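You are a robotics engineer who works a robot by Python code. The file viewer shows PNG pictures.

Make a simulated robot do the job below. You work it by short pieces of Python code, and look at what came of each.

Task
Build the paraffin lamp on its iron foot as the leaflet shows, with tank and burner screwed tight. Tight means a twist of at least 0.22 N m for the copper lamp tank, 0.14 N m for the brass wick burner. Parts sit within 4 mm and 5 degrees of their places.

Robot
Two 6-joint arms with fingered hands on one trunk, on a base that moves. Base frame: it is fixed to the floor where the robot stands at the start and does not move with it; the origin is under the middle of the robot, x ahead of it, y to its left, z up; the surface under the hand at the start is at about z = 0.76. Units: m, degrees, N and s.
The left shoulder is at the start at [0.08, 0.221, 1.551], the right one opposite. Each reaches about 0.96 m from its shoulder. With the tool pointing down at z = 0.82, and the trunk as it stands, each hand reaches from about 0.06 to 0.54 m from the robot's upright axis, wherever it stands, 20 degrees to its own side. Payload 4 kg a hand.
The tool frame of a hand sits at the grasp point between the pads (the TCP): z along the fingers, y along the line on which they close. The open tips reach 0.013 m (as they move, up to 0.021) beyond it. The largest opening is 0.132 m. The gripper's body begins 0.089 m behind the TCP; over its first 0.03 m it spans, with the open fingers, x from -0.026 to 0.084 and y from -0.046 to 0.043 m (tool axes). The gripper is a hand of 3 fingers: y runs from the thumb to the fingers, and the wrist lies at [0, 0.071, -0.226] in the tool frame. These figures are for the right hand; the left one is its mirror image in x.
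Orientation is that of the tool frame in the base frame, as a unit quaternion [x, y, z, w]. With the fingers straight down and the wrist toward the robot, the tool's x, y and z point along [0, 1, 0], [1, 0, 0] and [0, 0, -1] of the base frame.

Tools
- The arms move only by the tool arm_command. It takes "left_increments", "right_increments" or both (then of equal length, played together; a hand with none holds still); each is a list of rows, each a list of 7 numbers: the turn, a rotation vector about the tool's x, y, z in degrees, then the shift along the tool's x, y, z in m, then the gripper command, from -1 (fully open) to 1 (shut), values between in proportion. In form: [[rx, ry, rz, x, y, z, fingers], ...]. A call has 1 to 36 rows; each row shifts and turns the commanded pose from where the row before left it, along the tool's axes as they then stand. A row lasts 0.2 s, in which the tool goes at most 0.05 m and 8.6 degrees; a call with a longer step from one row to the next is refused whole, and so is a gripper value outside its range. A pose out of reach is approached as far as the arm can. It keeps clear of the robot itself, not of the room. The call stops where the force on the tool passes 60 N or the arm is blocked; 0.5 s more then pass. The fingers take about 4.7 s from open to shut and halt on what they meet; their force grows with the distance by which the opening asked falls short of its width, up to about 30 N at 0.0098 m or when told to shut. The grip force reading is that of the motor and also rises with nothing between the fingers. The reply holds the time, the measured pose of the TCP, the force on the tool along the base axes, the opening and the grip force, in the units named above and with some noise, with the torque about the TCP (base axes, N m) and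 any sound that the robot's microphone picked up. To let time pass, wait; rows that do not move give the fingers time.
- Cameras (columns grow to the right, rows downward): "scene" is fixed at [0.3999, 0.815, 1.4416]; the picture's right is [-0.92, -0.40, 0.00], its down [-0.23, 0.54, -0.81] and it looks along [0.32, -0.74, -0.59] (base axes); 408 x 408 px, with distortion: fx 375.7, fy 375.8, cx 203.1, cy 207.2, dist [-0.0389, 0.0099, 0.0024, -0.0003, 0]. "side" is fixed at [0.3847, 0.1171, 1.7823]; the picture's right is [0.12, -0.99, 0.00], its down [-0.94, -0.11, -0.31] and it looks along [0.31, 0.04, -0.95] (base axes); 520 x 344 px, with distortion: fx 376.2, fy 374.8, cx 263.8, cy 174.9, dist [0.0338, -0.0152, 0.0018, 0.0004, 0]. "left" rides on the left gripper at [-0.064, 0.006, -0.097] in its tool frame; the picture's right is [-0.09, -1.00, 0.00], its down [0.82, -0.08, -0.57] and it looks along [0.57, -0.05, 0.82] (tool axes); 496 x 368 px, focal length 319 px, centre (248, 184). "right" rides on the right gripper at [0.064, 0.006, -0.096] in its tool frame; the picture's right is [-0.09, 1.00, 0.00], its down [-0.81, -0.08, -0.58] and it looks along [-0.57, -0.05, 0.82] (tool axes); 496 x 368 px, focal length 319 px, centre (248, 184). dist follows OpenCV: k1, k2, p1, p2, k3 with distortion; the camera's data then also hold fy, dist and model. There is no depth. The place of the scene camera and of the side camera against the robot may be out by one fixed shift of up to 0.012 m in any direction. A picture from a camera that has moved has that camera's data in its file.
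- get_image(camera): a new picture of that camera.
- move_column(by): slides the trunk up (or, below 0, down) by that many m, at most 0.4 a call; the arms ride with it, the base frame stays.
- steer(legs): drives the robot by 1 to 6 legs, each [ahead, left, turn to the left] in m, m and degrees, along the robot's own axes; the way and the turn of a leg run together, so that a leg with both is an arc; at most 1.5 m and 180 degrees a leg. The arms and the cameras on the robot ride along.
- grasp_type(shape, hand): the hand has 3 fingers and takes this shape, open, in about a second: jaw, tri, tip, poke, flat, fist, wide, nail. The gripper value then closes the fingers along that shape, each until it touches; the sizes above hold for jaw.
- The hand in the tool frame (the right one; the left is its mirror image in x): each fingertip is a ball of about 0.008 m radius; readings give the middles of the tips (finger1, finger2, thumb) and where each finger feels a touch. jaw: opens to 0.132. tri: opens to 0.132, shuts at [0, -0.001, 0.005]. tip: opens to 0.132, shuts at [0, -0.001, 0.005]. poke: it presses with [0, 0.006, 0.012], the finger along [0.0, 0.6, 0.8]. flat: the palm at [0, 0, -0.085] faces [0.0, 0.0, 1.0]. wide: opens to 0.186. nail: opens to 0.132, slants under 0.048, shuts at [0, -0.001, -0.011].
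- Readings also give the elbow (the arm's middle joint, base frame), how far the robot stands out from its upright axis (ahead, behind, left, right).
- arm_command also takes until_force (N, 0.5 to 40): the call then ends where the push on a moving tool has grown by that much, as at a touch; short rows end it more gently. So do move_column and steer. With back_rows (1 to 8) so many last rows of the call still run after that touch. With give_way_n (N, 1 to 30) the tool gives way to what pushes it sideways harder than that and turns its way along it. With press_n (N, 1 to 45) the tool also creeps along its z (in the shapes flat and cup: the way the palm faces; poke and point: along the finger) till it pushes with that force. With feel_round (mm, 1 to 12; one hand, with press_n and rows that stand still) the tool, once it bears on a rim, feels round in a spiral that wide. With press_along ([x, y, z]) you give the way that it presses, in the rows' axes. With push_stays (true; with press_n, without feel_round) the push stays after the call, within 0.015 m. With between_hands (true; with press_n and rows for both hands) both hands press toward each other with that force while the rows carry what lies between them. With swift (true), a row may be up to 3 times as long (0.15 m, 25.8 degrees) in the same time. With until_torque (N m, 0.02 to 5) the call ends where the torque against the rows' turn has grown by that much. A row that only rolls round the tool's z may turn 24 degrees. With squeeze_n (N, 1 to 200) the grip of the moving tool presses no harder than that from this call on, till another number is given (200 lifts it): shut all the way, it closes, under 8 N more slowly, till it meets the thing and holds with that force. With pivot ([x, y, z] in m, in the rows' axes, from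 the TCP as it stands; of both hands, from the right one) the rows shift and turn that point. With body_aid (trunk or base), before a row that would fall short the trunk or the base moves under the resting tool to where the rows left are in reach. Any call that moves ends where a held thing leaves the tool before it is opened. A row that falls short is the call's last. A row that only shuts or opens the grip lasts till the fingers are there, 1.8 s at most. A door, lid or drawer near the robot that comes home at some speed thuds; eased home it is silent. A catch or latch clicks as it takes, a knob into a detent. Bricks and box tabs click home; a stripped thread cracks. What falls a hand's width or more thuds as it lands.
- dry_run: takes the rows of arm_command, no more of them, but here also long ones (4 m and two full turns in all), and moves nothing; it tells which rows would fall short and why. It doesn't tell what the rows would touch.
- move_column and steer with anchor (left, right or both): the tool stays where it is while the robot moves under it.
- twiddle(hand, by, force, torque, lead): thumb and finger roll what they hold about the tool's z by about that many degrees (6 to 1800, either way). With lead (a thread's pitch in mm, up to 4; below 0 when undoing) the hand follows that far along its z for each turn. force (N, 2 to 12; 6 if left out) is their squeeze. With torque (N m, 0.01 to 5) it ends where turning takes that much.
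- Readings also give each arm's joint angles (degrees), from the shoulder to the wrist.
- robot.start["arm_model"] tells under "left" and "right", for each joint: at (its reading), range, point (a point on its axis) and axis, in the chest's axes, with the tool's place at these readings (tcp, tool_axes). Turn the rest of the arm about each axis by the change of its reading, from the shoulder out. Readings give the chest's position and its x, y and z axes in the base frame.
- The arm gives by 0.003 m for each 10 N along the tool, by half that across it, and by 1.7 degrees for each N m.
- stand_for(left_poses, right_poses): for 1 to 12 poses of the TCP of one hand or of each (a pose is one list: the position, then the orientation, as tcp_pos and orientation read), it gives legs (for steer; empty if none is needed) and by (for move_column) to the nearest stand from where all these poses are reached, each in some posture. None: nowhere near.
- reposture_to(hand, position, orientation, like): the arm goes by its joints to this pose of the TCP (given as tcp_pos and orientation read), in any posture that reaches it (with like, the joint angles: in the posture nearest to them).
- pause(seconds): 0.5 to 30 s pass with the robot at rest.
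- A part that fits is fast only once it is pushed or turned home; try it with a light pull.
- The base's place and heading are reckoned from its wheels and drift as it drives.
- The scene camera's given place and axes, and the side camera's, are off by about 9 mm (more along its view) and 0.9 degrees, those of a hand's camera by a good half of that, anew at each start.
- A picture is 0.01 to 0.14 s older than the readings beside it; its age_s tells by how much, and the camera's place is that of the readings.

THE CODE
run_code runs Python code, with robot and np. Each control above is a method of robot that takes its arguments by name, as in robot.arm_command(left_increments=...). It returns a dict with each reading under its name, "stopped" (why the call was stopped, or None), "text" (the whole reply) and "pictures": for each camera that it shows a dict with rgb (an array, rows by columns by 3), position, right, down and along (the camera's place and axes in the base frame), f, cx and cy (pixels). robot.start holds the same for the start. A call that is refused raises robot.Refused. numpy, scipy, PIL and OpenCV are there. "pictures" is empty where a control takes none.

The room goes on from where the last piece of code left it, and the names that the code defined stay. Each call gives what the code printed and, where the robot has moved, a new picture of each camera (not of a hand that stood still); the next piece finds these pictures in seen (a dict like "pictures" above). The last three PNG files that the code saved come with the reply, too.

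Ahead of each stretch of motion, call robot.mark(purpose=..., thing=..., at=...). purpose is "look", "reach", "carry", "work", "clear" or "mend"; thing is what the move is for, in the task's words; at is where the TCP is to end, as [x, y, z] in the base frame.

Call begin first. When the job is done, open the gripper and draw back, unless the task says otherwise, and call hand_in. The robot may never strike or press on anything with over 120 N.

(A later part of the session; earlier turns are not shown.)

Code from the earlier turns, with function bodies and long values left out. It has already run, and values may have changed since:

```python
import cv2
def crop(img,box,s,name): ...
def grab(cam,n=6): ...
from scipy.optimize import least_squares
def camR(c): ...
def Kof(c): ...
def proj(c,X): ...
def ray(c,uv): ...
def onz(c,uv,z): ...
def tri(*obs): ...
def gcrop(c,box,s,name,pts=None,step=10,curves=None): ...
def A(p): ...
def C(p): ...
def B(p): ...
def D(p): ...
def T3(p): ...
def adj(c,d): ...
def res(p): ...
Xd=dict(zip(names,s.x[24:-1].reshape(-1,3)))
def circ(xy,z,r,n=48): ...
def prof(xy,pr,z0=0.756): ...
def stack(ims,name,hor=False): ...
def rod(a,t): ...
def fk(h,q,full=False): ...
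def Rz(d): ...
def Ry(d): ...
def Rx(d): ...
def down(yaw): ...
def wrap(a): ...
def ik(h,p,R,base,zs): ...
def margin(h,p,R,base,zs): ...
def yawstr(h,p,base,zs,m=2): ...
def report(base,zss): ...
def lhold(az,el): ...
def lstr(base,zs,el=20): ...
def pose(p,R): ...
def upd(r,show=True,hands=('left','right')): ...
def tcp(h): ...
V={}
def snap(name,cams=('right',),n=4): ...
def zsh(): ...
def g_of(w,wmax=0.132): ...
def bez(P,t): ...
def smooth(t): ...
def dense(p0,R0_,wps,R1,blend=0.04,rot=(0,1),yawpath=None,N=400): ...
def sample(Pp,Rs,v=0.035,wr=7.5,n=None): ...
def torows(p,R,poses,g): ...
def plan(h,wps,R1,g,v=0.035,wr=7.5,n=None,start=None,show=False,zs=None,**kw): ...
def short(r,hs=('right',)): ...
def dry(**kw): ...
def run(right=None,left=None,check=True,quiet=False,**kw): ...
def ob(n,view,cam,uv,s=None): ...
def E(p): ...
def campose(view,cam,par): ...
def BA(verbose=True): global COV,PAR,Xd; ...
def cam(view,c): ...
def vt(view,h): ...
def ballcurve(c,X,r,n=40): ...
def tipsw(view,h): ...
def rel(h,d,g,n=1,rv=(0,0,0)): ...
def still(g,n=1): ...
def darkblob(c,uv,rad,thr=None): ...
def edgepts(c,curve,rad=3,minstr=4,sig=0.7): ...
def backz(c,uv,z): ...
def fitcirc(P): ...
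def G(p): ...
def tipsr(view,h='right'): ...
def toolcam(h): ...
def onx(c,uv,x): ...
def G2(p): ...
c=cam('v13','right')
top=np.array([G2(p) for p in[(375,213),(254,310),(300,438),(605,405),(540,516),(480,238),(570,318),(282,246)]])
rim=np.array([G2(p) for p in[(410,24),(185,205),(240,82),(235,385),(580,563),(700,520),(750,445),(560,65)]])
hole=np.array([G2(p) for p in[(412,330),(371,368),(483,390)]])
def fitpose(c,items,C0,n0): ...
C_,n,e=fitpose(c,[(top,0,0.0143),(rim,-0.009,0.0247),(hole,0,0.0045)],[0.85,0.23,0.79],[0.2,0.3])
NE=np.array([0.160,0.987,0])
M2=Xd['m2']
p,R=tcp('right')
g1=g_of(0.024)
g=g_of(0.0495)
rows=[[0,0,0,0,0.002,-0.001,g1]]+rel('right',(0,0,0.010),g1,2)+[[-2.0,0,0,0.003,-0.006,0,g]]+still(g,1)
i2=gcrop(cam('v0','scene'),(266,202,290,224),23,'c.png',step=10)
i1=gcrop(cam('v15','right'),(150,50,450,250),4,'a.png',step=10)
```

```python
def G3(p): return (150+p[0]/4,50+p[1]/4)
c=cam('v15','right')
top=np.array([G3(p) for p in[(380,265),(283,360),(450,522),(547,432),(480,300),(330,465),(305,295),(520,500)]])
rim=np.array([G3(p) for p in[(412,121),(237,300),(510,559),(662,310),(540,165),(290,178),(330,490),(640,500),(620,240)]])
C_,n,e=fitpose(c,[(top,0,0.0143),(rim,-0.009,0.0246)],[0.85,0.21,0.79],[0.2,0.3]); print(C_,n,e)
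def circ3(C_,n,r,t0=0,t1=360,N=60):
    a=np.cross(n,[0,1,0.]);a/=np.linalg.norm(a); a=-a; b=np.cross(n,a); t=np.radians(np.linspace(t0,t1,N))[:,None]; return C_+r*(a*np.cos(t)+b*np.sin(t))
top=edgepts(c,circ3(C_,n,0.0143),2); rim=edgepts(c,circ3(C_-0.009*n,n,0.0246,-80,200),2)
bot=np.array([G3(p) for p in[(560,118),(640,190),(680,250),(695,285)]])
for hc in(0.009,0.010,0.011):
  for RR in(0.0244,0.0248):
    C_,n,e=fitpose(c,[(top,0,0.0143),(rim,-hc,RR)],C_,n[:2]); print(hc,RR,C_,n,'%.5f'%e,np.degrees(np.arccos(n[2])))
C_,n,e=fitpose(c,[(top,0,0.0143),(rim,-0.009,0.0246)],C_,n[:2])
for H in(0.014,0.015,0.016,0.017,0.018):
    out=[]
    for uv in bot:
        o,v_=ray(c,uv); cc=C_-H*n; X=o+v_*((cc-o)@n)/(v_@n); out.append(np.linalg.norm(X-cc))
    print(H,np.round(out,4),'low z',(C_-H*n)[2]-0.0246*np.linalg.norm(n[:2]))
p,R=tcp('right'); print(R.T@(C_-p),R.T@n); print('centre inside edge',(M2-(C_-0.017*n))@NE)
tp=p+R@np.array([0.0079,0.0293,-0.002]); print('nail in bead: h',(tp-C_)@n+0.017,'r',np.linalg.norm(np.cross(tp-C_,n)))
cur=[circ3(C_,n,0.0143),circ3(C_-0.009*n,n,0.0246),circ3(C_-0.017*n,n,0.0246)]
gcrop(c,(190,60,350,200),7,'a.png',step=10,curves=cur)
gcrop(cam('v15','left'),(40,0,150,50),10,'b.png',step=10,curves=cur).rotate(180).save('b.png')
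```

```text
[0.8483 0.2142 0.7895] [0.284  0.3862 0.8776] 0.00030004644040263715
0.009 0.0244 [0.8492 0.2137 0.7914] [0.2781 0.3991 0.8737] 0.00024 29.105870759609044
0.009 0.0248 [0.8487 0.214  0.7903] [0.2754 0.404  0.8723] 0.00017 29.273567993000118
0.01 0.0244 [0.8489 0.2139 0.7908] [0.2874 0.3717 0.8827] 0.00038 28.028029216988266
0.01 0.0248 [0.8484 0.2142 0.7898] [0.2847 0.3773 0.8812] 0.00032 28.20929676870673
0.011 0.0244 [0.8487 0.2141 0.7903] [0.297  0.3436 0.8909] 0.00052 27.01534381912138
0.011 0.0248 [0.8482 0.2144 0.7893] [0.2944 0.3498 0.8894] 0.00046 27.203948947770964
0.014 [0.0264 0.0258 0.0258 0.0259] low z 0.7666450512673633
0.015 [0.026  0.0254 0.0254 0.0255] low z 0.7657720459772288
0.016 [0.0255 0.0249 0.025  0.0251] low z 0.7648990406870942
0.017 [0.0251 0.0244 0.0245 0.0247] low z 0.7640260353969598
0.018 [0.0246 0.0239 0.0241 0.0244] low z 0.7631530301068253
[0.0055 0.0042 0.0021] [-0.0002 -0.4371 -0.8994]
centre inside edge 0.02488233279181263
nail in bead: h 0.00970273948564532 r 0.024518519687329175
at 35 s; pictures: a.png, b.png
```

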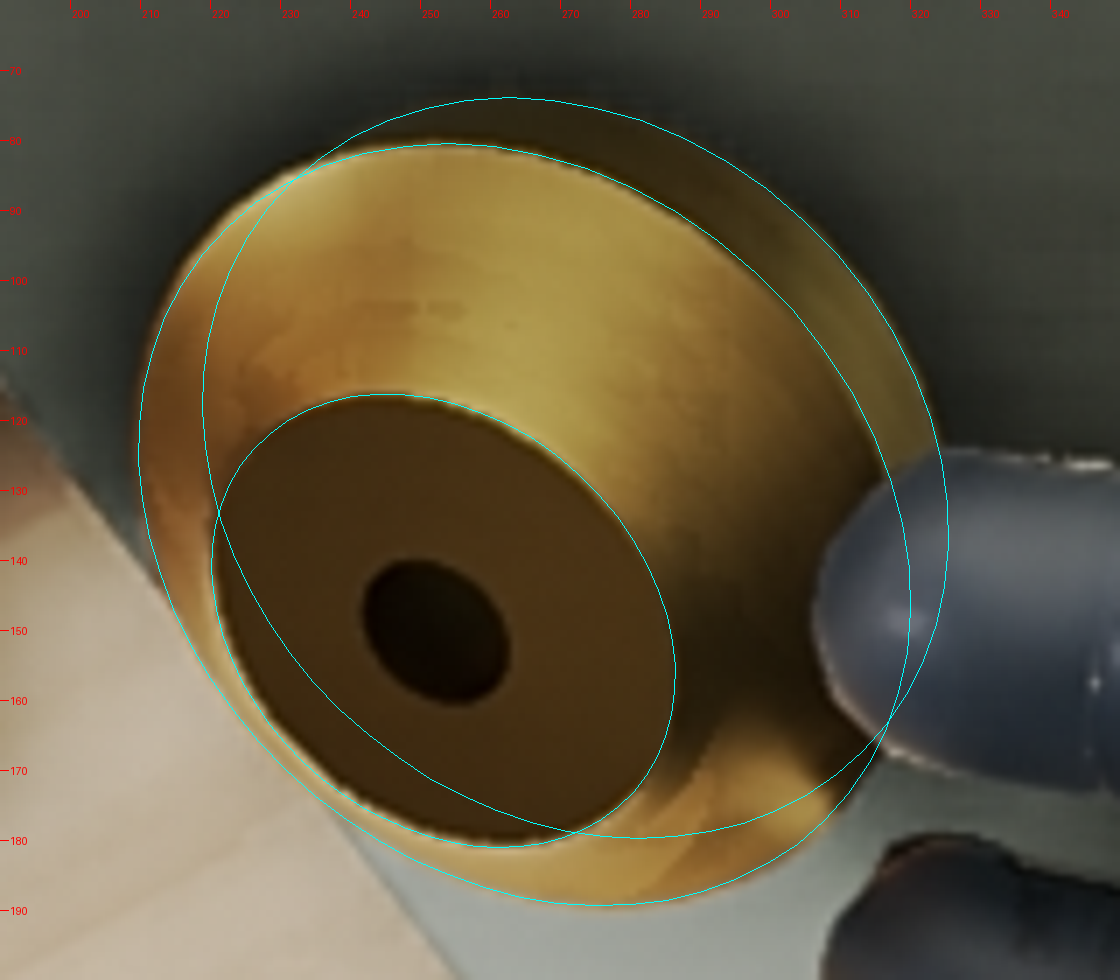

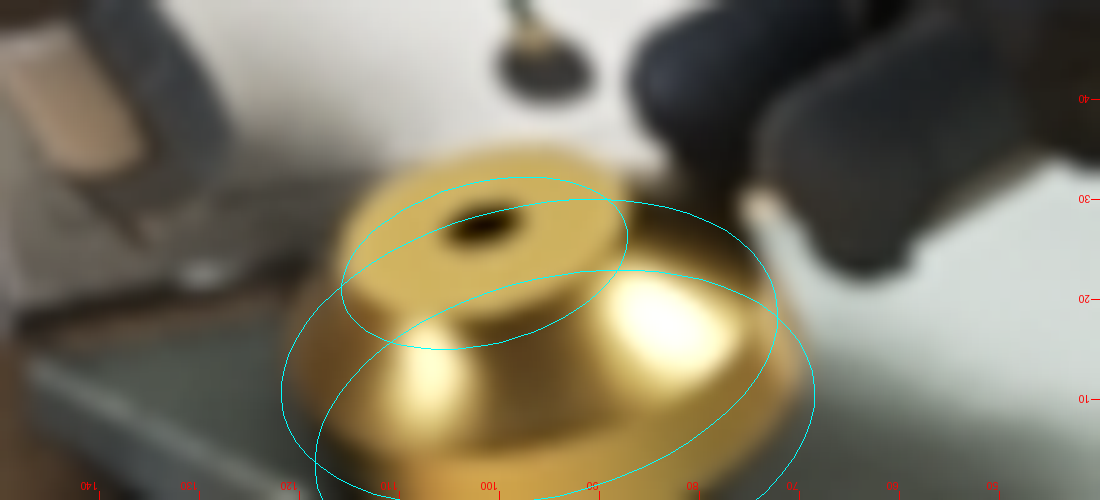

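```python
robot.mark(purpose='mend',thing='brass stem bead',at=[0.849,0.222,0.769])
r=upd(robot.move_column(by=-0.018),False); short(r)
v=snap('v16',('right','left'),3)
gcrop(cam('v16','right'),(120,70,380,250),4,'a.png',step=10)
gcrop(cam('v16','left'),(20,0,160,70),9,'b.png',step=10).rotate(180).save('b.png')
```

```text
t 36.5 stopped=None
right p=[0.8465 0.221  0.7764] yaw=-125.2 z=[-0.0283 -0.0497 -0.9984] F=[0.4, -0.2, 0.3] M=[0.01, -0.01, 0.04] w=0.0493 gf=0.1 q=[2.8, 20.6, 0.0, 41.7, 42.1, -48.8, 97.2]
   tips [[0.0122, 0.0334, -0.0092], [-0.0118, 0.0319, -0.0104], [0.0001, -0.0341, -0.0117]]
   trunk [-0.785, 0.055] base [0.2799, 0.4177, -0.3]
at 36 s; pictures: scene, right, left, side, a.png, b.png
```

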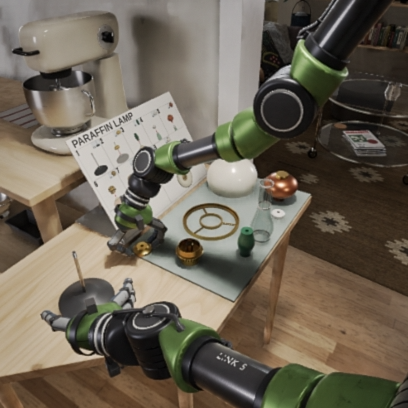

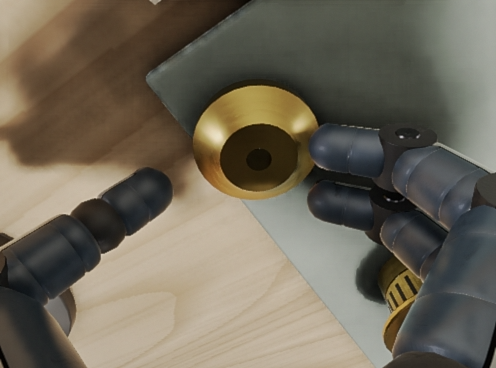

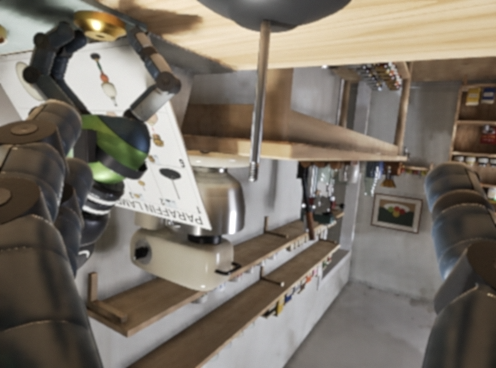

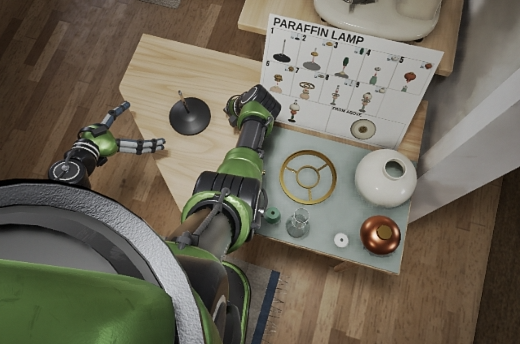

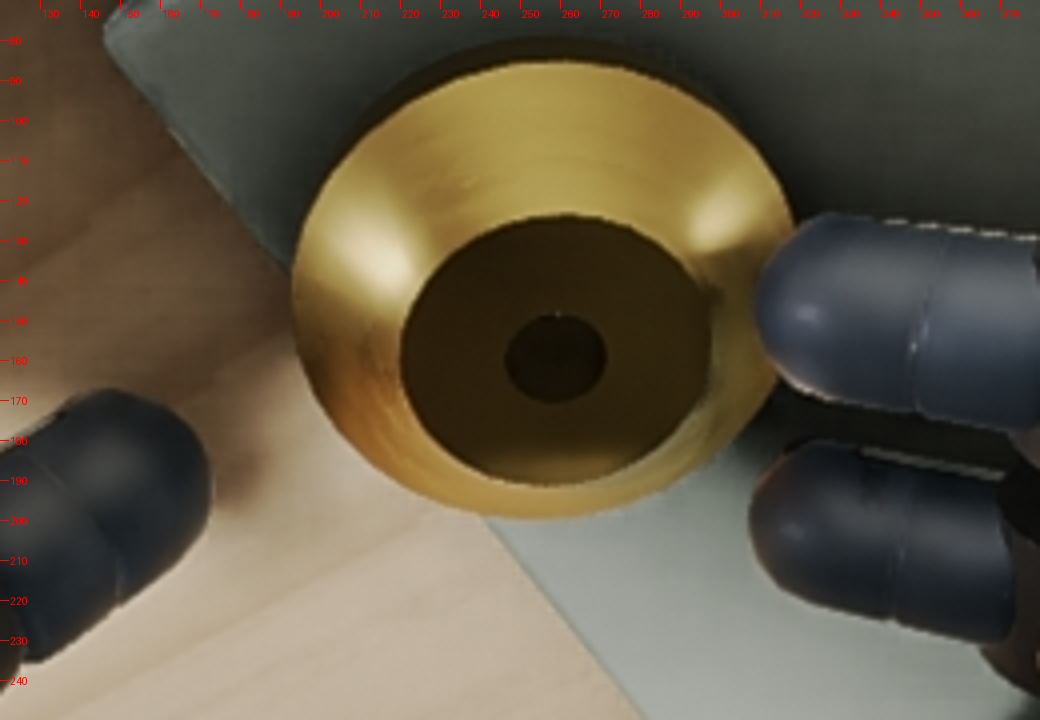

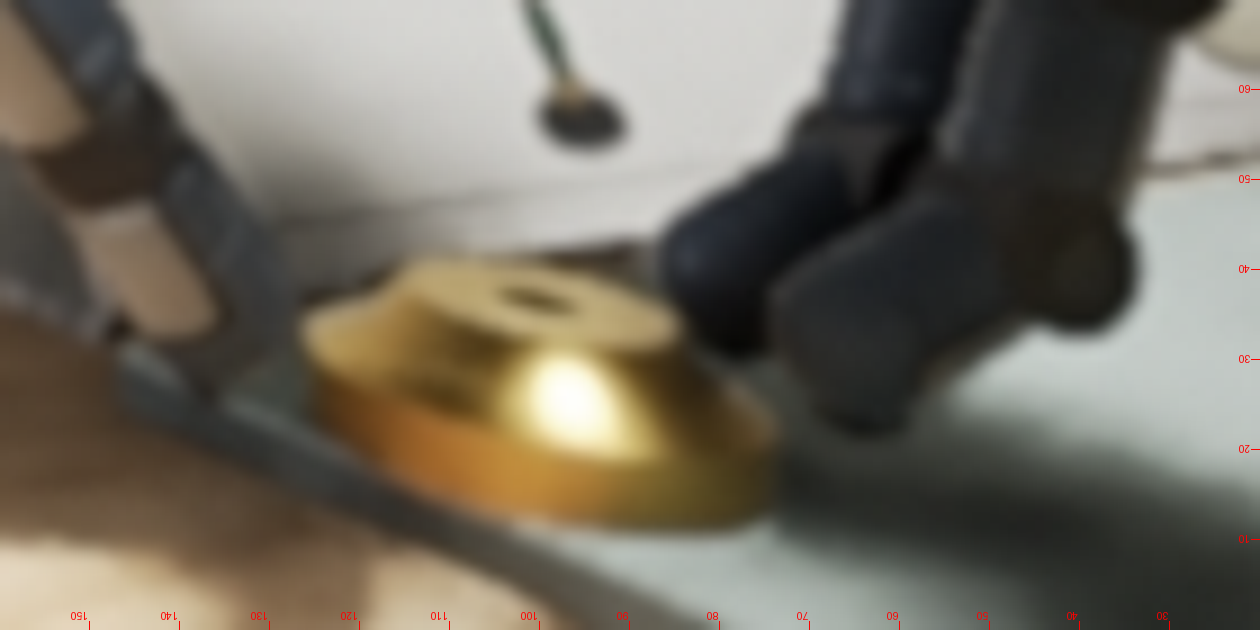

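```python
def capfit(view,C0,n0=(0,0),c=None,rng=(0,360),show=True):
    c=c or cam(view,'right'); C_=np.array(C0,float); n=np.r_[n0,np.sqrt(1-n0[0]**2-n0[1]**2)]
    for rad in(4,2):
        top=edgepts(c,circ3(C_,n,0.0139),rad); rim=edgepts(c,circ3(C_-0.008*n,n,0.024,*rng),rad)
        def f(x):
            CC=x[:3]; nn=np.r_[x[3:5],np.sqrt(max(1e-6,1-x[3]**2-x[4]**2))]; r=[]
            for pts,dz,rr_ in((top,0,0.0139),(rim,-0.008,0.024)):
                p=cv2.undistortPoints(pts.reshape(-1,1,2),Kof(c),np.zeros(5))[:,0]; vv=np.c_[p,np.ones(len(p))]@camR(c); o=np.asarray(c['position']); cc=CC+dz*nn
                X=o+vv*(((cc-o)@nn)/(vv@nn))[:,None]; r.append(np.linalg.norm(X-cc,axis=1)-rr_)
            return np.concatenate(r)
        s=least_squares(f,np.r_[C_,n[:2]],x_scale=[.001]*3+[.02]*2,loss='cauchy',f_scale=0.00015); x=s.x; C_=x[:3]; n=np.r_[x[3:5],np.sqrt(1-x[3]**2-x[4]**2)]
    p,R=vt(view,'right')
    if show: print(view,'top',C_,'n',n,'err %.5f'%np.median(np.abs(s.fun)),'tool',R.T@(C_-p),R.T@n)
    return C_,n
for vw,uv in(('v7',(245,173)),('v10',(241.7,192.3)),('v11',(254.5,192)),('v12',(246,197)),('v16',(259,159.3))):
    C_,n=capfit(vw,onz(cam(vw,'right'),uv,0.7835))
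C_=onz(cam('v16','right'),(259,159.3),0.7845); print(C_,'inside',(M2-C_)@NE)
Rg=down(-125)@Rx(-9.0)
g=g_of(0.0495)
pg=np.r_[C_[:2],0.7668+0.0065]-Rg@np.array([0,0.001,-0.0065]); print(pg, pg+Rg@[0,-0.033,-0.0003],pg+Rg@[0,0.027,-0.0018])
rr=plan('right',[pg+[0,0,0.0075],pg+[0,0,0.002]],Rg,g,v=0.005,wr=3,blend=0.003,rot=(0,0.7))
r=run(rr)
v=snap('v17',('right','left'),3)
C_,n=capfit('v17',C_)
gcrop(cam('v17','right'),(120,70,380,250),4,'a.png',step=10)
gcrop(cam('v17','left'),(20,0,160,70),9,'b.png',step=10).rotate(180).save('b.png')
```

```text
v7 top [0.8283 0.1865 0.7852] n [-0.0102  0.0028  0.9999] err 0.00003 tool [ 0.0002  0.0029 -0.0034] [-0.0056  0.0106 -0.9999]
v10 top [0.83   0.1866 0.7848] n [-0.0055 -0.0019  1.    ] err 0.00002 tool [ 0.0036  0.0014 -0.0175] [ 0.0004  0.0035 -1.    ]
v11 top [0.8401 0.2137 0.7849] n [-0.0035 -0.0019  1.    ] err 0.00000 tool [ 0.0011  0.0056 -0.0196] [ 0.0006  0.0112 -0.9999]
v12 top [0.8427 0.2166 0.7844] n [-0.0103 -0.0123  0.9999] err 0.00003 tool [ 0.0027  0.0015 -0.0201] [ 0.0053  0.0432 -0.9991]
v16 top [0.8489 0.2102 0.7845] n [-0.0027  0.0065  1.    ] err 0.00002 tool [ 0.0082  0.0079 -0.0076] [-0.0004  0.0532 -0.9986]
[0.8491 0.2101 0.7845] inside 0.02103896385360573
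[0.8491 0.2101 0.7667] [0.8678 0.2368 0.7619] [0.834  0.1885 0.7727]
t 38.1 stopped=None
right p=[0.8489 0.2101 0.7681] yaw=-125.3 z=[-0.0858 -0.1317 -0.9876] F=[-0.5, -0.6, 0.1] M=[-0.02, -0.02, 0.03] w=0.0493 gf=0.1 q=[1.7, 25.7, 0.0, 32.4, 36.6, -45.9, 99.9]
   tips [[0.0122, 0.0334, -0.0092], [-0.0118, 0.0319, -0.0104], [0.0001, -0.0341, -0.0117]]
   right joints allow a turn about the tool's z of: [40.0, -10.0]
   trunk [-0.785, 0.055] base [0.2799, 0.4177, -0.3]
v17 top [0.849  0.2107 0.785 ] n [0.0005 0.0012 1.    ] err 0.00007 tool [-0.0002  0.0021 -0.0167] [ 0.0057  0.1559 -0.9878]
at 38 s; pictures: scene, right, side, a.png, b.png
```

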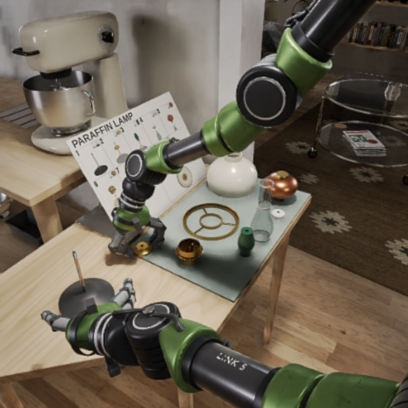

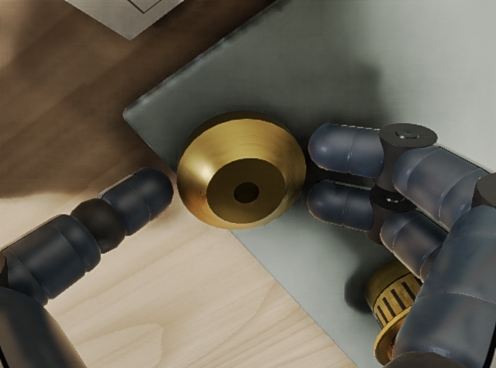

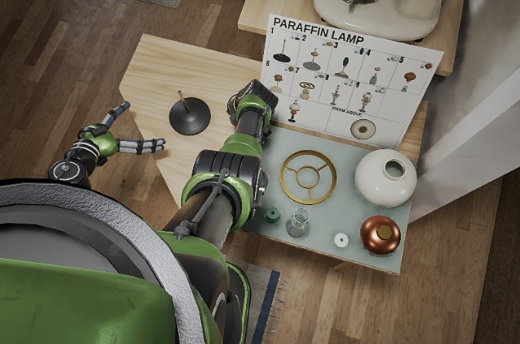

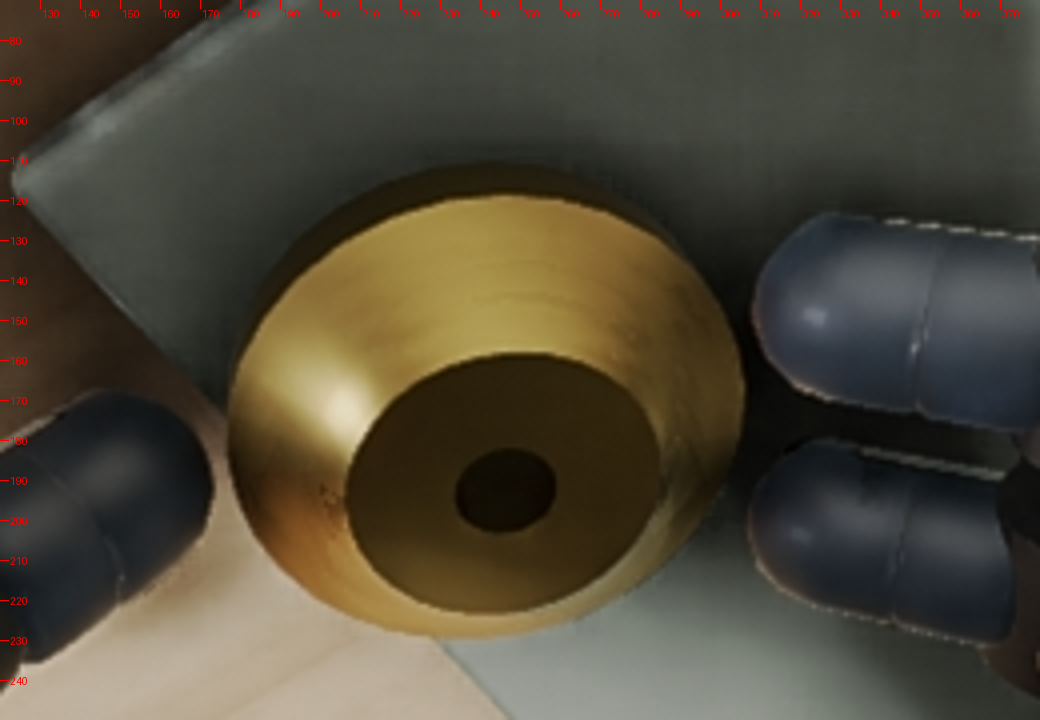

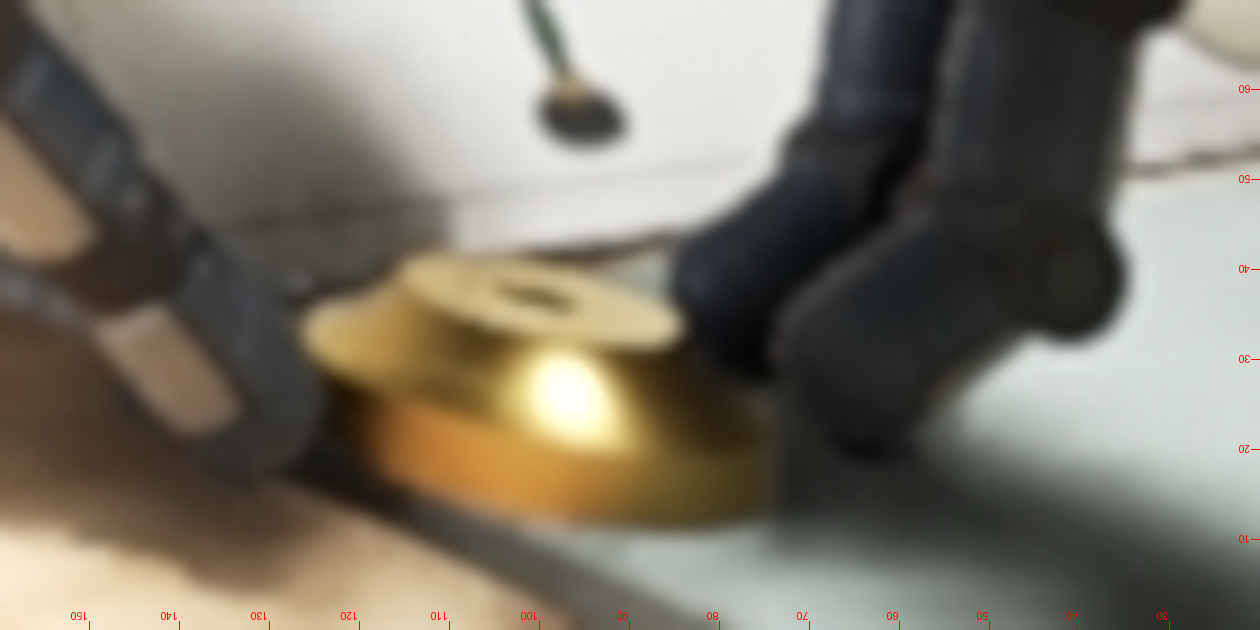

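```python
g=g_of(0.0495)
p,R=tcp('right'); dn=[float(x) for x in R.T@[0,0,-1.]]
d=0.010*np.array([np.cos(np.radians(55)),np.sin(np.radians(55)),0])
r=run(rel('right',d,g,3)+still(g,2),press_n=2,press_along=dn,check=False)
v=snap('v18',('right',),2); C_,n=capfit('v18',C_+0.6*d)
r=run(still(1,3),press_n=2,press_along=dn,squeeze_n=5,check=False)
v=snap('v19',('right','left'),3)
C_,n=capfit('v19',C_+0.3*d)
gcrop(cam('v19','right'),(120,70,380,250),4,'a.png',step=10,curves=[circ3(C_,n,0.0139)])
gcrop(cam('v19','left'),(30,0,170,70),9,'b.png',step=10).rotate(180).save('b.png')
```

```text
t 39.4 stopped=None
right p=[0.8552 0.2167 0.7663] yaw=-125.3 z=[-0.0845 -0.1342 -0.9873] F=[-0.9, -1.5, 1.4] M=[-0.02, 0.06, -0.01] w=0.0493 gf=0.1 q=[0.7, 28.4, 0.0, 27.4, 37.9, -43.5, 98.8]
   tips [[0.0124, 0.0328, -0.0105], [-0.0123, 0.0324, -0.0095], [0.0001, -0.0341, -0.0117]]
   left_mean force: [0.13, -0.51, -0.33]
   right_mean force: [-0.34, -0.74, 1.51]
   right_touch: [[0.0102, 0.0277, -0.0054], [-0.0077, 0.029, -0.0055], None]
   right joints allow a turn about the tool's z of: [40.0, 0.0]
   trunk [-0.785, 0.055] base [0.2799, 0.4177, -0.3]
v18 top [0.8528 0.2141 0.784 ] n [0.002  0.0032 1.    ] err 0.00005 tool [-0.0003  0.0063 -0.0169] [ 0.0083  0.1547 -0.9879]
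t 41.2 stopped=None
right p=[0.8551 0.2167 0.7661] yaw=-125.3 z=[-0.0845 -0.1342 -0.9873] F=[-0.8, -1.3, 2.6] M=[-0.05, 0.02, 0.0] w=0.0386 gf=3.5 q=[0.7, 28.4, 0.0, 27.3, 37.8, -43.4, 98.9]
   tips [[0.0125, 0.0319, -0.0114], [-0.0116, 0.0318, -0.0104], [-0.0001, -0.0235, -0.0121]]
   left_mean force: [-0.01, -0.05, 0.42]
   right_mean force: [-0.48, -0.75, 1.6]
   right_touch: [[0.0097, 0.027, -0.0061], [-0.0083, 0.0281, -0.005], [-0.0002, -0.0157, -0.0107]]
   right joints allow a turn about the tool's z of: [40.0, 0.0]
   trunk [-0.785, 0.055] base [0.2799, 0.4177, -0.3]
v19 top [0.8544 0.215  0.7855] n [0.0152 0.0457 0.9988] err 0.00020 tool [ 0.0006  0.0049 -0.0188] [-0.0054  0.1127 -0.9936]
at 41 s; pictures: scene, right, side, a.png, b.png
```

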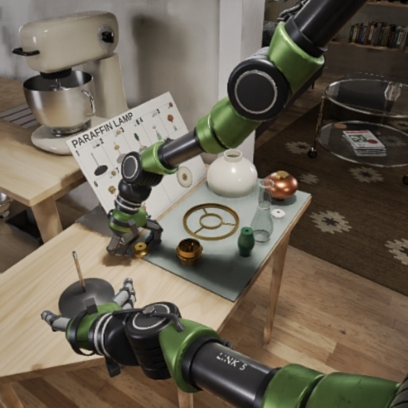

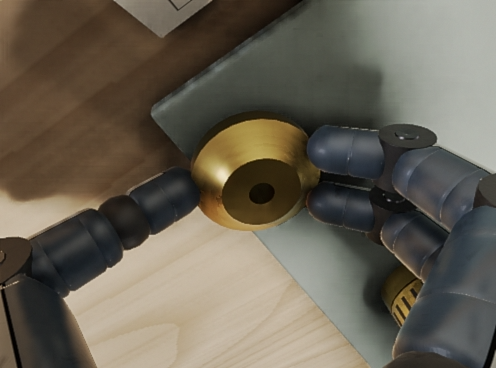

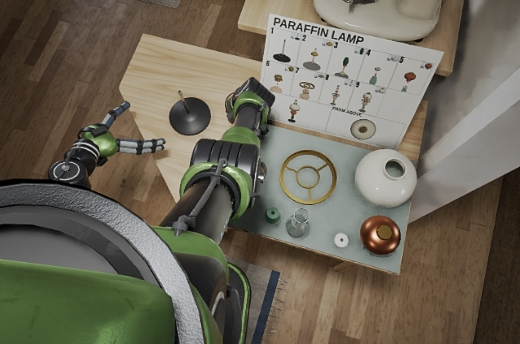

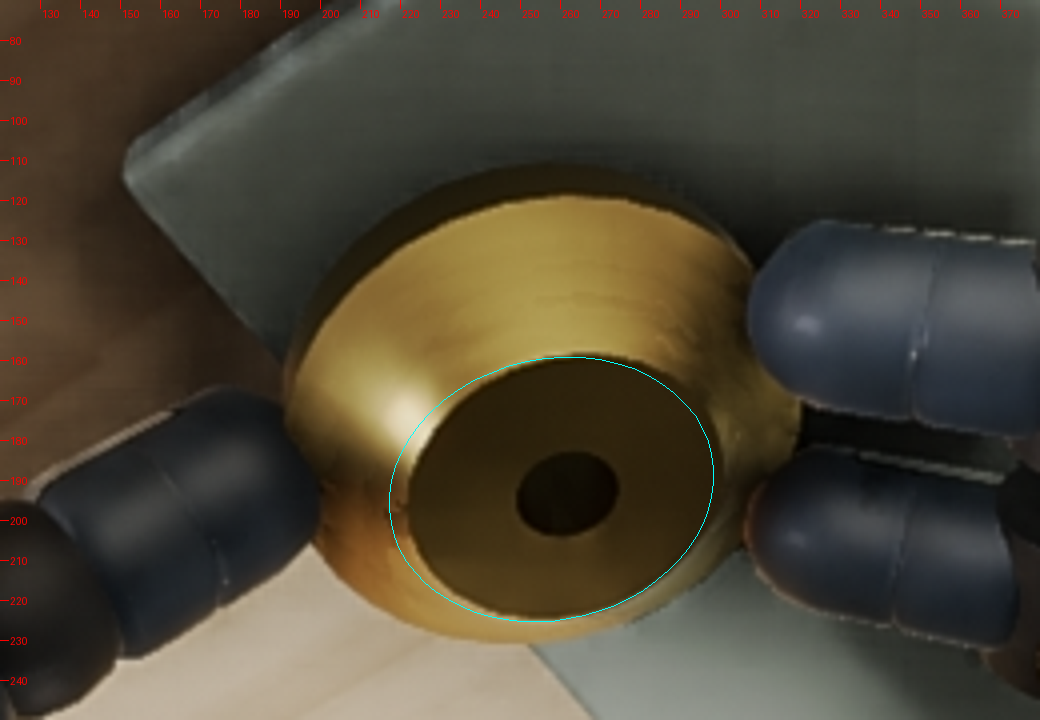

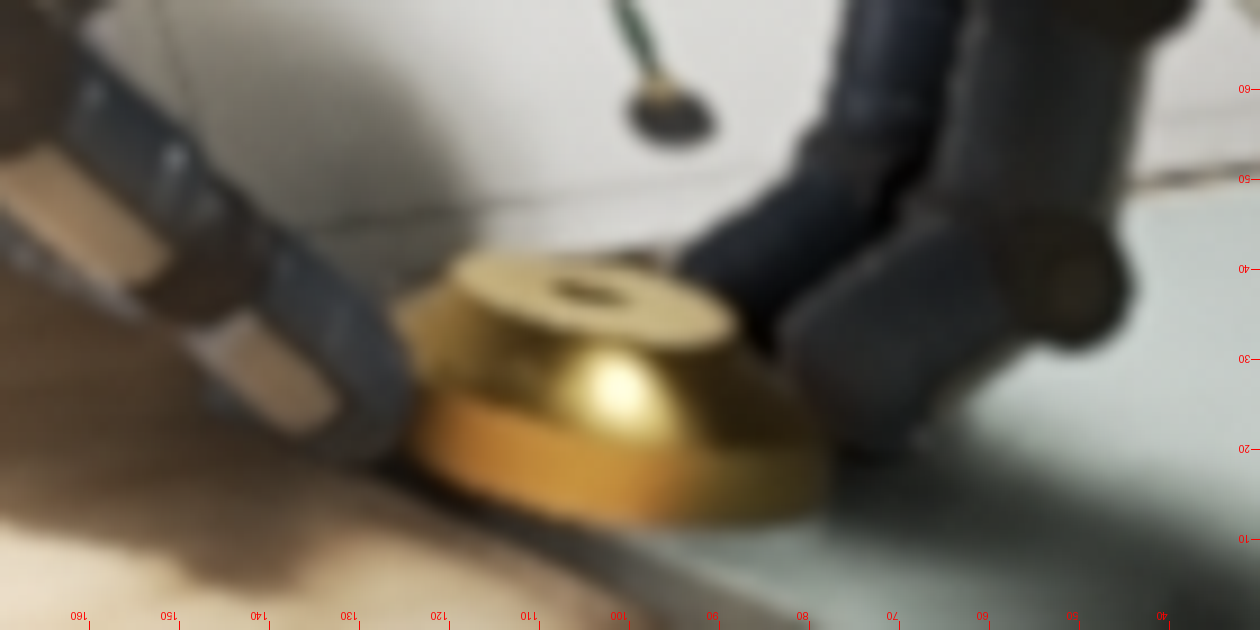

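```python
TC=toolcam('right')
def tcam(view,h='right'):
    c=dict(toolcam(h)); c['rgb']=V[view][h]['rgb']; return c
def fitrings(c,rings,C0,n0,rads=(6,3,1.5),fixn=False):
    C_=np.array(C0,float); n=np.array(n0,float); n/=np.linalg.norm(n); sg=np.sign(n[2])
    for rad in rads:
        P=[edgepts(c,circ3(C_+dz*n,n,r_,*rg),rad) for dz,r_,rg in rings]
        def f(x):
            CC=x[:3]; nn=n if fixn else np.r_[x[3:5],sg*np.sqrt(max(1e-6,1-x[3]**2-x[4]**2))]; r=[]
            for pts,(dz,rr_,rg) in zip(P,rings):
                p=cv2.undistortPoints(pts.reshape(-1,1,2),Kof(c),np.zeros(5))[:,0]; vv=np.c_[p,np.ones(len(p))]@camR(c); o=np.asarray(c['position']); cc=CC+dz*nn
                X=o+vv*(((cc-o)@nn)/(vv@nn))[:,None]; r.append(np.linalg.norm(X-cc,axis=1)-rr_)
            return np.concatenate(r)*1000
        s=least_squares(f,np.r_[C_,n[:2]],x_scale=[.001]*3+[.02]*2,loss='cauchy',f_scale=0.08*rad); x=s.x; C_=x[:3]
        if not fixn: n=np.r_[x[3:5],sg*np.sqrt(1-x[3]**2-x[4]**2)]
    return C_,n,np.median(np.abs(s.fun)),[len(p) for p in P]
CAPR=[(0,0.0142,(0,360)),(-0.0083,0.0244,(0,360))]
def capt(vw,uv,ny=0):
    C_,n,e,k=fitrings(tcam(vw),CAPR,onx(TC,uv,0.0),[0,ny,-1]); s=V[vw]['st']; p,R=vt(vw,'right')
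    print(vw,'top',np.round(C_*1000,1),'n',np.round(n,3),'e %.2f'%e,k,'campos',np.round(R.T@(V[vw]['right']['position']-p)*1000,1))
    def rh(X): d=np.array(X)-(C_-0.0083*n); return (round(np.linalg.norm(np.cross(d,n))*1000,1),round(d@n*1000,1))
    print('    tips (r,dh)',[tuple(map(float,rh(t))) for t in s['right_fingertips']],' touch',[None if t is None else tuple(map(float,rh(t))) for t in s.get('right_touch',[])])
    return C_,n
for vw,uv,ny in(('v6',(243.7,170.7),0),('v7',(245,173),0),('v10',(241.7,192.3),0),('v11',(254.5,192),0),('v12',(246,197),0.03),('v17',(246.5,192.5),0.155),('v18',(259,192),0.155),('v19',(262,193.5),0.18)):
    capt(vw,uv,ny)
```

```text
v6 top [-2.3  1.8  0.7] n [-0.003  0.01  -1.   ] e 0.09 [59, 47] campos [ 63.7   6.5 -94.6]
    tips (r,dh) [(29.1, 3.6), (27.5, 4.0), (30.6, 4.8)]  touch [(23.2, 0.8), (22.3, 0.8), (24.2, 0.2)]
v7 top [-2.2  2.2 -1. ] n [-0.002  0.011 -1.   ] e 0.09 [58, 48] campos [ 64.6   6.5 -96.7]
    tips (r,dh) [(29.4, 2.4), (27.5, 3.5), (29.9, 4.1)]  touch [(23.5, -0.6), (22.8, 0.7), (24.1, 0.8)]
v10 top [ -0.4   1.3 -16.2] n [ 0.004  0.005 -1.   ] e 0.08 [55, 59] campos [ 65.9   5.8 -96.1]
    tips (r,dh) [(33.2, 1.5), (33.1, 3.3), (34.5, 4.6)]  touch [None, None, (33.8, -7.1)]
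v11 top [  0.    5.8 -17.2] n [ 0.003  0.011 -1.   ] e 0.09 [58, 54] campos [ 63.1   6.  -97.2]
    tips (r,dh) [(29.5, 1.2), (28.6, 1.5), (39.6, 1.2)]  touch [(25.0, -5.9), (25.9, -6.5), None]
v12 top [ -0.1   2.8 -19.5] n [ 0.008  0.042 -0.999] e 0.09 [58, 45] campos [ 64.9   4.8 -95.4]
    tips (r,dh) [(28.5, 2.0), (27.2, 1.6), (30.1, 0.6)]  touch [(21.9, 0.0), (21.7, -2.2), (22.6, 1.3)]
v17 top [ -1.3   2.8 -15.3] n [ 0.007  0.155 -0.988] e 0.08 [57, 59] campos [ 63.2   5.3 -96.1]
    tips (r,dh) [(33.9, 7.1), (31.3, 7.9), (36.0, -1.0)]  touch [(36.3, 0.4), None, None]
v18 top [ -1.7   8.4 -15.8] n [ 0.009  0.159 -0.987] e 0.09 [59, 54] campos [ 63.5   3.9 -95.6]
    tips (r,dh) [(28.6, 7.0), (26.8, 5.8), (41.4, -2.6)]  touch [(23.9, 1.2), (22.7, 1.3), None]
v19 top [ -1.5   8.3 -16.2] n [ 0.01   0.162 -0.987] e 0.09 [57, 47] campos [ 63.3   3.8 -95.6]
    tips (r,dh) [(27.8, 7.5), (26.2, 6.3), (30.7, -0.9)]  touch [(23.0, 1.4), (22.4, 0.4), (22.8, -1.0)]
at 41 s; pictures: none, as the robot has not moved
```

```python
ims=[gcrop(V[vw]['right'],(240,105,460,245),5,'a.png',step=10) for vw in('v11','v13')]
stack(ims,'a.png')
for nm,fj,fb in(('v11',(409,134),(334,148)),('v13',(356,135),(284,156))):
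    a,c1=onx(TC,fj,0.0215),onx(TC,fb,0.012)
    print(nm,'f',a,c1,np.degrees(np.arctan2(a[1]-c1[1],c1[2]-a[2])))
```

```text
v11 f [ 0.0215  0.0514 -0.0242] [ 0.012   0.0336 -0.0119] 55.283048116811585
v13 f [ 0.0215  0.0371 -0.022 ] [ 0.012   0.0166 -0.0143] 69.52255001738769
at 41 s; pictures: a.png
```

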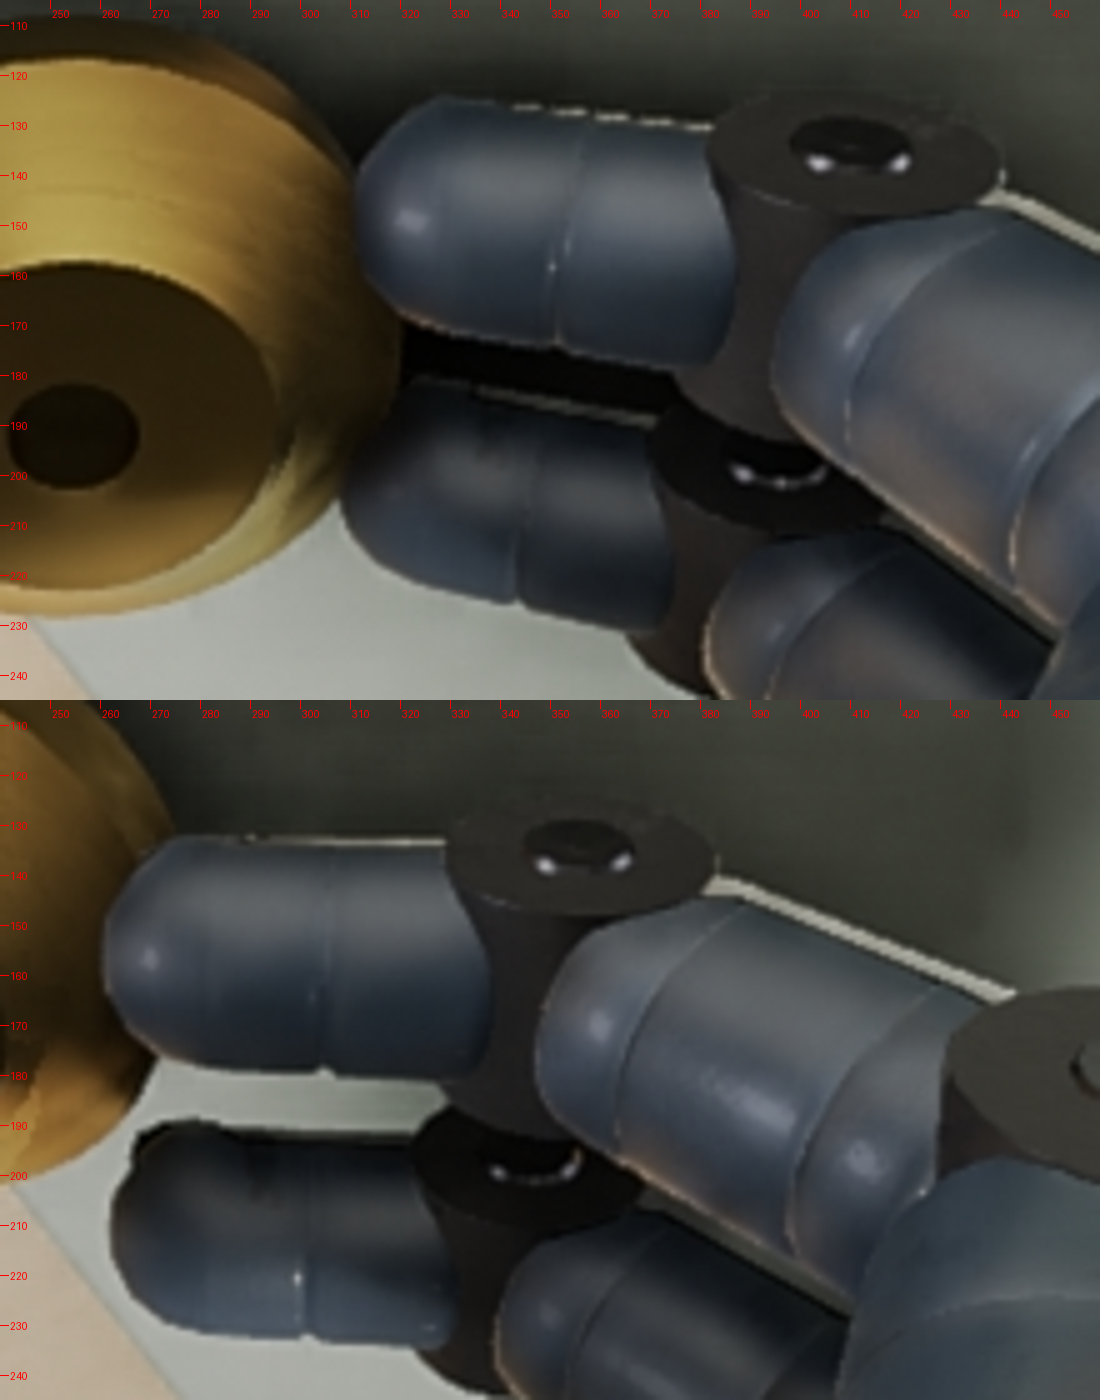

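```python
Ct,nt=capt('v19',(262,193.5),0.16); p,R=tcp('right'); CAPW=p+R@Ct; print(CAPW,(M2-CAPW)@NE)
U=np.array([np.cos(np.radians(54.7)),np.sin(np.radians(54.7)),0])
Rg=down(-125.3)@Rx(-6.0)
thumbW=np.r_[CAPW[:2],0.7735+0.003]+0.034*U
pg=thumbW-Rg@np.array([0,-0.051,-0.002]); print(pg,p)
g=g_of(0.083)
poses=[(p+(pg-p)*np.array([a,a,b]),R@Rx(3*a)) for a,b in((0.02,0.15),(0.12,0.4),(0.27,0.65),(0.45,0.85),(0.62,1),(0.8,1),(0.93,1),(1,1))]
r=run(torows(p,R,poses,g),squeeze_n=5)
v=snap('v20',('right','left'),3)
gcrop(cam('v20','right'),(60,60,440,250),3,'a.png',step=20)
gcrop(cam('v20','left'),(20,0,170,70),9,'b.png',step=10).rotate(180).save('b.png')
```

```text
v19 top [ -1.4   8.3 -16.3] n [ 0.009  0.162 -0.987] e 0.09 [57, 48] campos [ 63.3   3.8 -95.6]
    tips (r,dh) [(27.8, 7.4), (26.2, 6.2), (30.7, -1.0)]  touch [(23.0, 1.4), (22.4, 0.3), (22.8, -1.1)]
[0.8506 0.213  0.7835] 0.017907165295211004
[0.8408 0.1992 0.7798] [0.8551 0.2167 0.7661]
t 43.5 stopped=None
right p=[0.8424 0.2024 0.7796] yaw=-125.1 z=[-0.0606 -0.0856 -0.9945] F=[0.2, 0.0, -0.3] M=[0.0, -0.01, 0.01] w=0.0831 gf=0.1 q=[4.3, 20.4, 0.0, 43.1, 38.2, -51.3, 99.2]
   tips [[0.0121, 0.0496, 0.0047], [-0.0114, 0.0506, 0.0054], [-0.0001, -0.0516, 0.0043]]
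   right_touch: [None, None, [-0.0002, -0.057, 0.0132]]
   right joints allow a turn about the tool's z of: [40.0, -30.0]
   trunk [-0.785, 0.055] base [0.2799, 0.4177, -0.3]
at 43 s; pictures: scene, right, side, a.png, b.png
```

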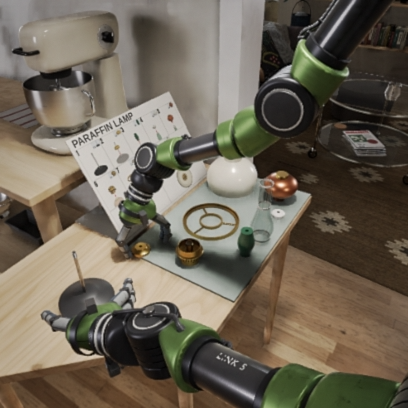

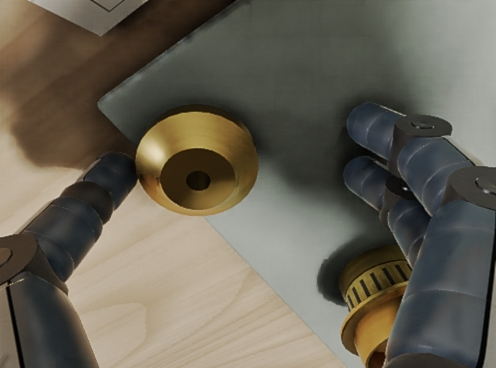

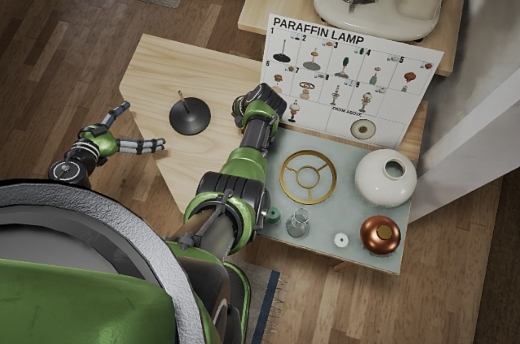

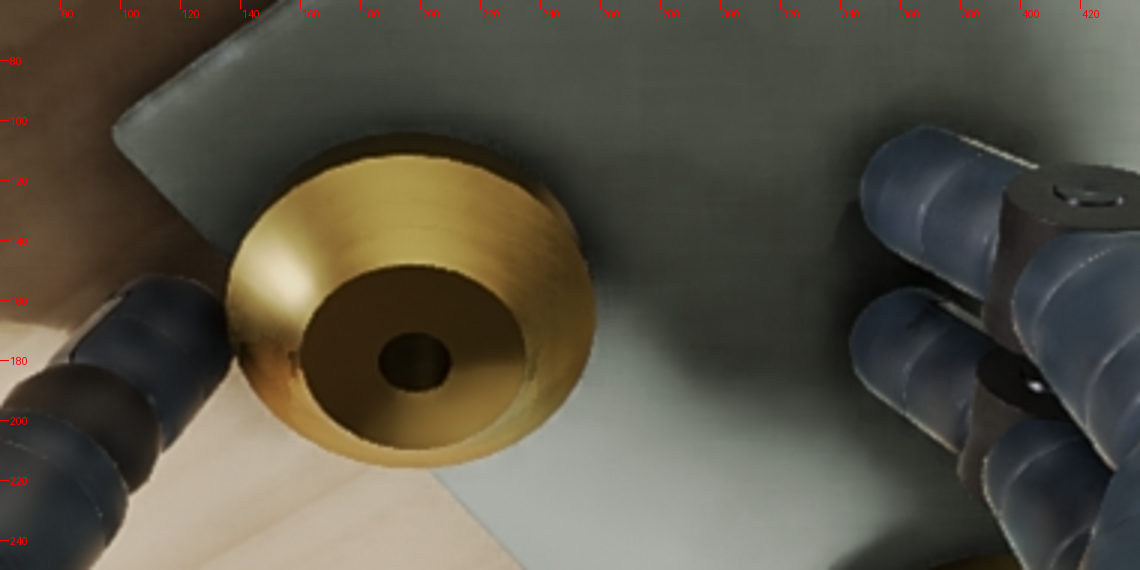

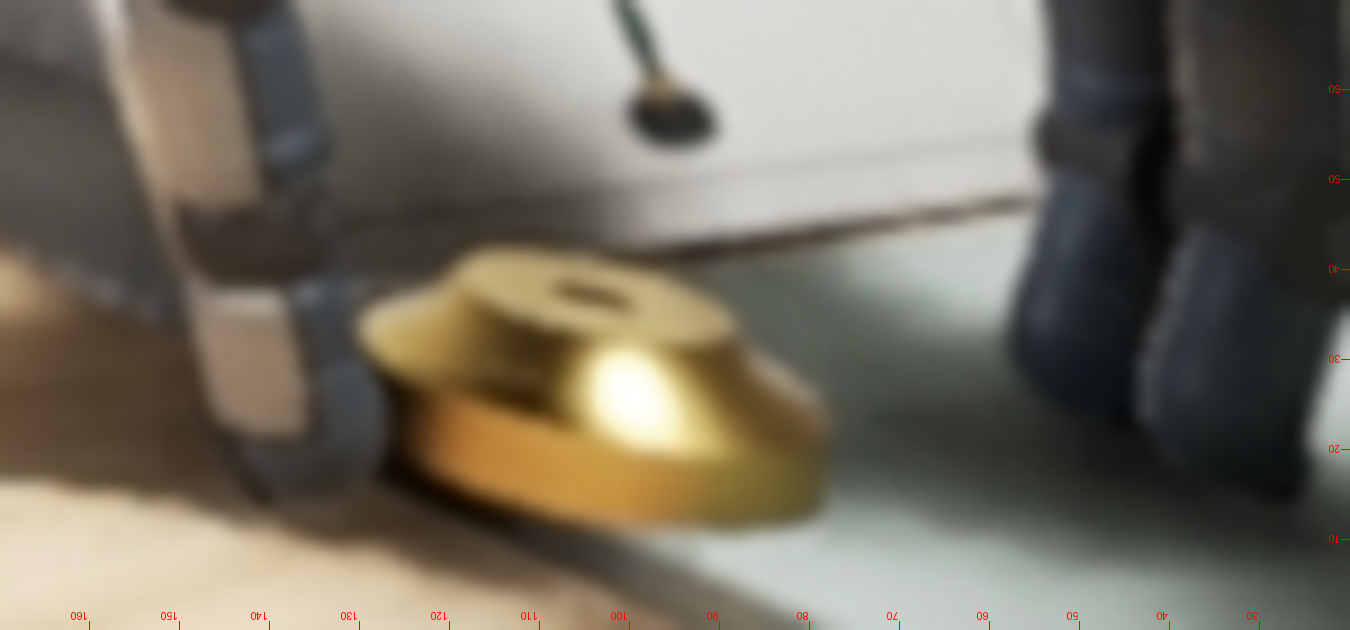

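```python
Ct,nt=capt('v20',(198,180.5),0.1); p,R=tcp('right'); CAPW=p+R@Ct; print(CAPW,(M2-CAPW)@NE, 'thumb out',(p+R@[0,-0.0516,0.0043]-M2)@NE)
g=g_of(0.083)
r=run(rel('right',-0.007*U,g,7),until_force=1.2,check=False)
r=run(still(g_of(0.066),2),check=False)
v=snap('v21',('right','left'),3)
gcrop(cam('v21','right'),(60,60,440,250),3,'a.png',step=20)
gcrop(cam('v21','left'),(20,0,170,70),9,'b.png',step=10).rotate(180).save('b.png')
```

```text
v20 top [ -1.  -15.6  -5.5] n [-0.002  0.106 -0.994] e 0.09 [60, 58] campos [ 64.3   7.1 -95.2]
    tips (r,dh) [(67.2, 5.0), (67.8, 4.4), (34.8, -5.3)]  touch [None, None, (39.2, -14.7)]
[0.8509 0.2161 0.7835] 0.014799160544198522 thumb out 0.01605423059863172
t 45.8 stopped=stopped in row 7 (right hand): the force on the tool changed by as much as was asked; the commanded pose now lies on the row's line, as far along as the tool got
right p=[0.8372 0.1962 0.7793] yaw=-125.1 z=[-0.06   -0.0837 -0.9947] F=[0.5, 1.1, 1.3] M=[0.07, -0.06, 0.04] w=0.0839 gf=0.0 q=[5.0, 19.6, 0.0, 44.4, 38.0, -52.1, 99.0]
   tips [[0.0121, 0.0496, 0.0047], [-0.0114, 0.0506, 0.0054], [-0.0001, -0.0516, 0.0043]]
   right_touch: [None, None, [0.0019, -0.0488, 0.0087]]
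   right joints allow a turn about the tool's z of: [40.0, -30.0]
   stopped in row 7 (right hand): the force on the tool changed by as much as was asked; the commanded pose now lies on the row's line, as far along as the tool got
   trunk [-0.785, 0.055] base [0.2799, 0.4177, -0.3]
t 51.1 stopped=None
right p=[0.8387 0.1973 0.7789] yaw=-125.1 z=[-0.06   -0.0837 -0.9947] F=[1.5, 3.4, -0.2] M=[0.04, -0.05, 0.01] w=0.0741 gf=5.1 q=[4.9, 19.7, 0.0, 44.3, 38.1, -52.1, 98.9]
   tips [[0.0114, 0.039, 0.0039], [-0.0122, 0.037, 0.0027], [-0.0003, -0.0494, 0.0046]]
   left_mean force: [0.1, -0.04, 0.03]
   right_mean force: [1.5, 3.55, 0.48]
   right_touch: [None, None, [0.0032, -0.0436, 0.0078]]
   right joints allow a turn about the tool's z of: [40.0, -30.0]
   trunk [-0.785, 0.055] base [0.2799, 0.4177, -0.3]
at 52 s; pictures: scene, right, side, a.png, b.png
```

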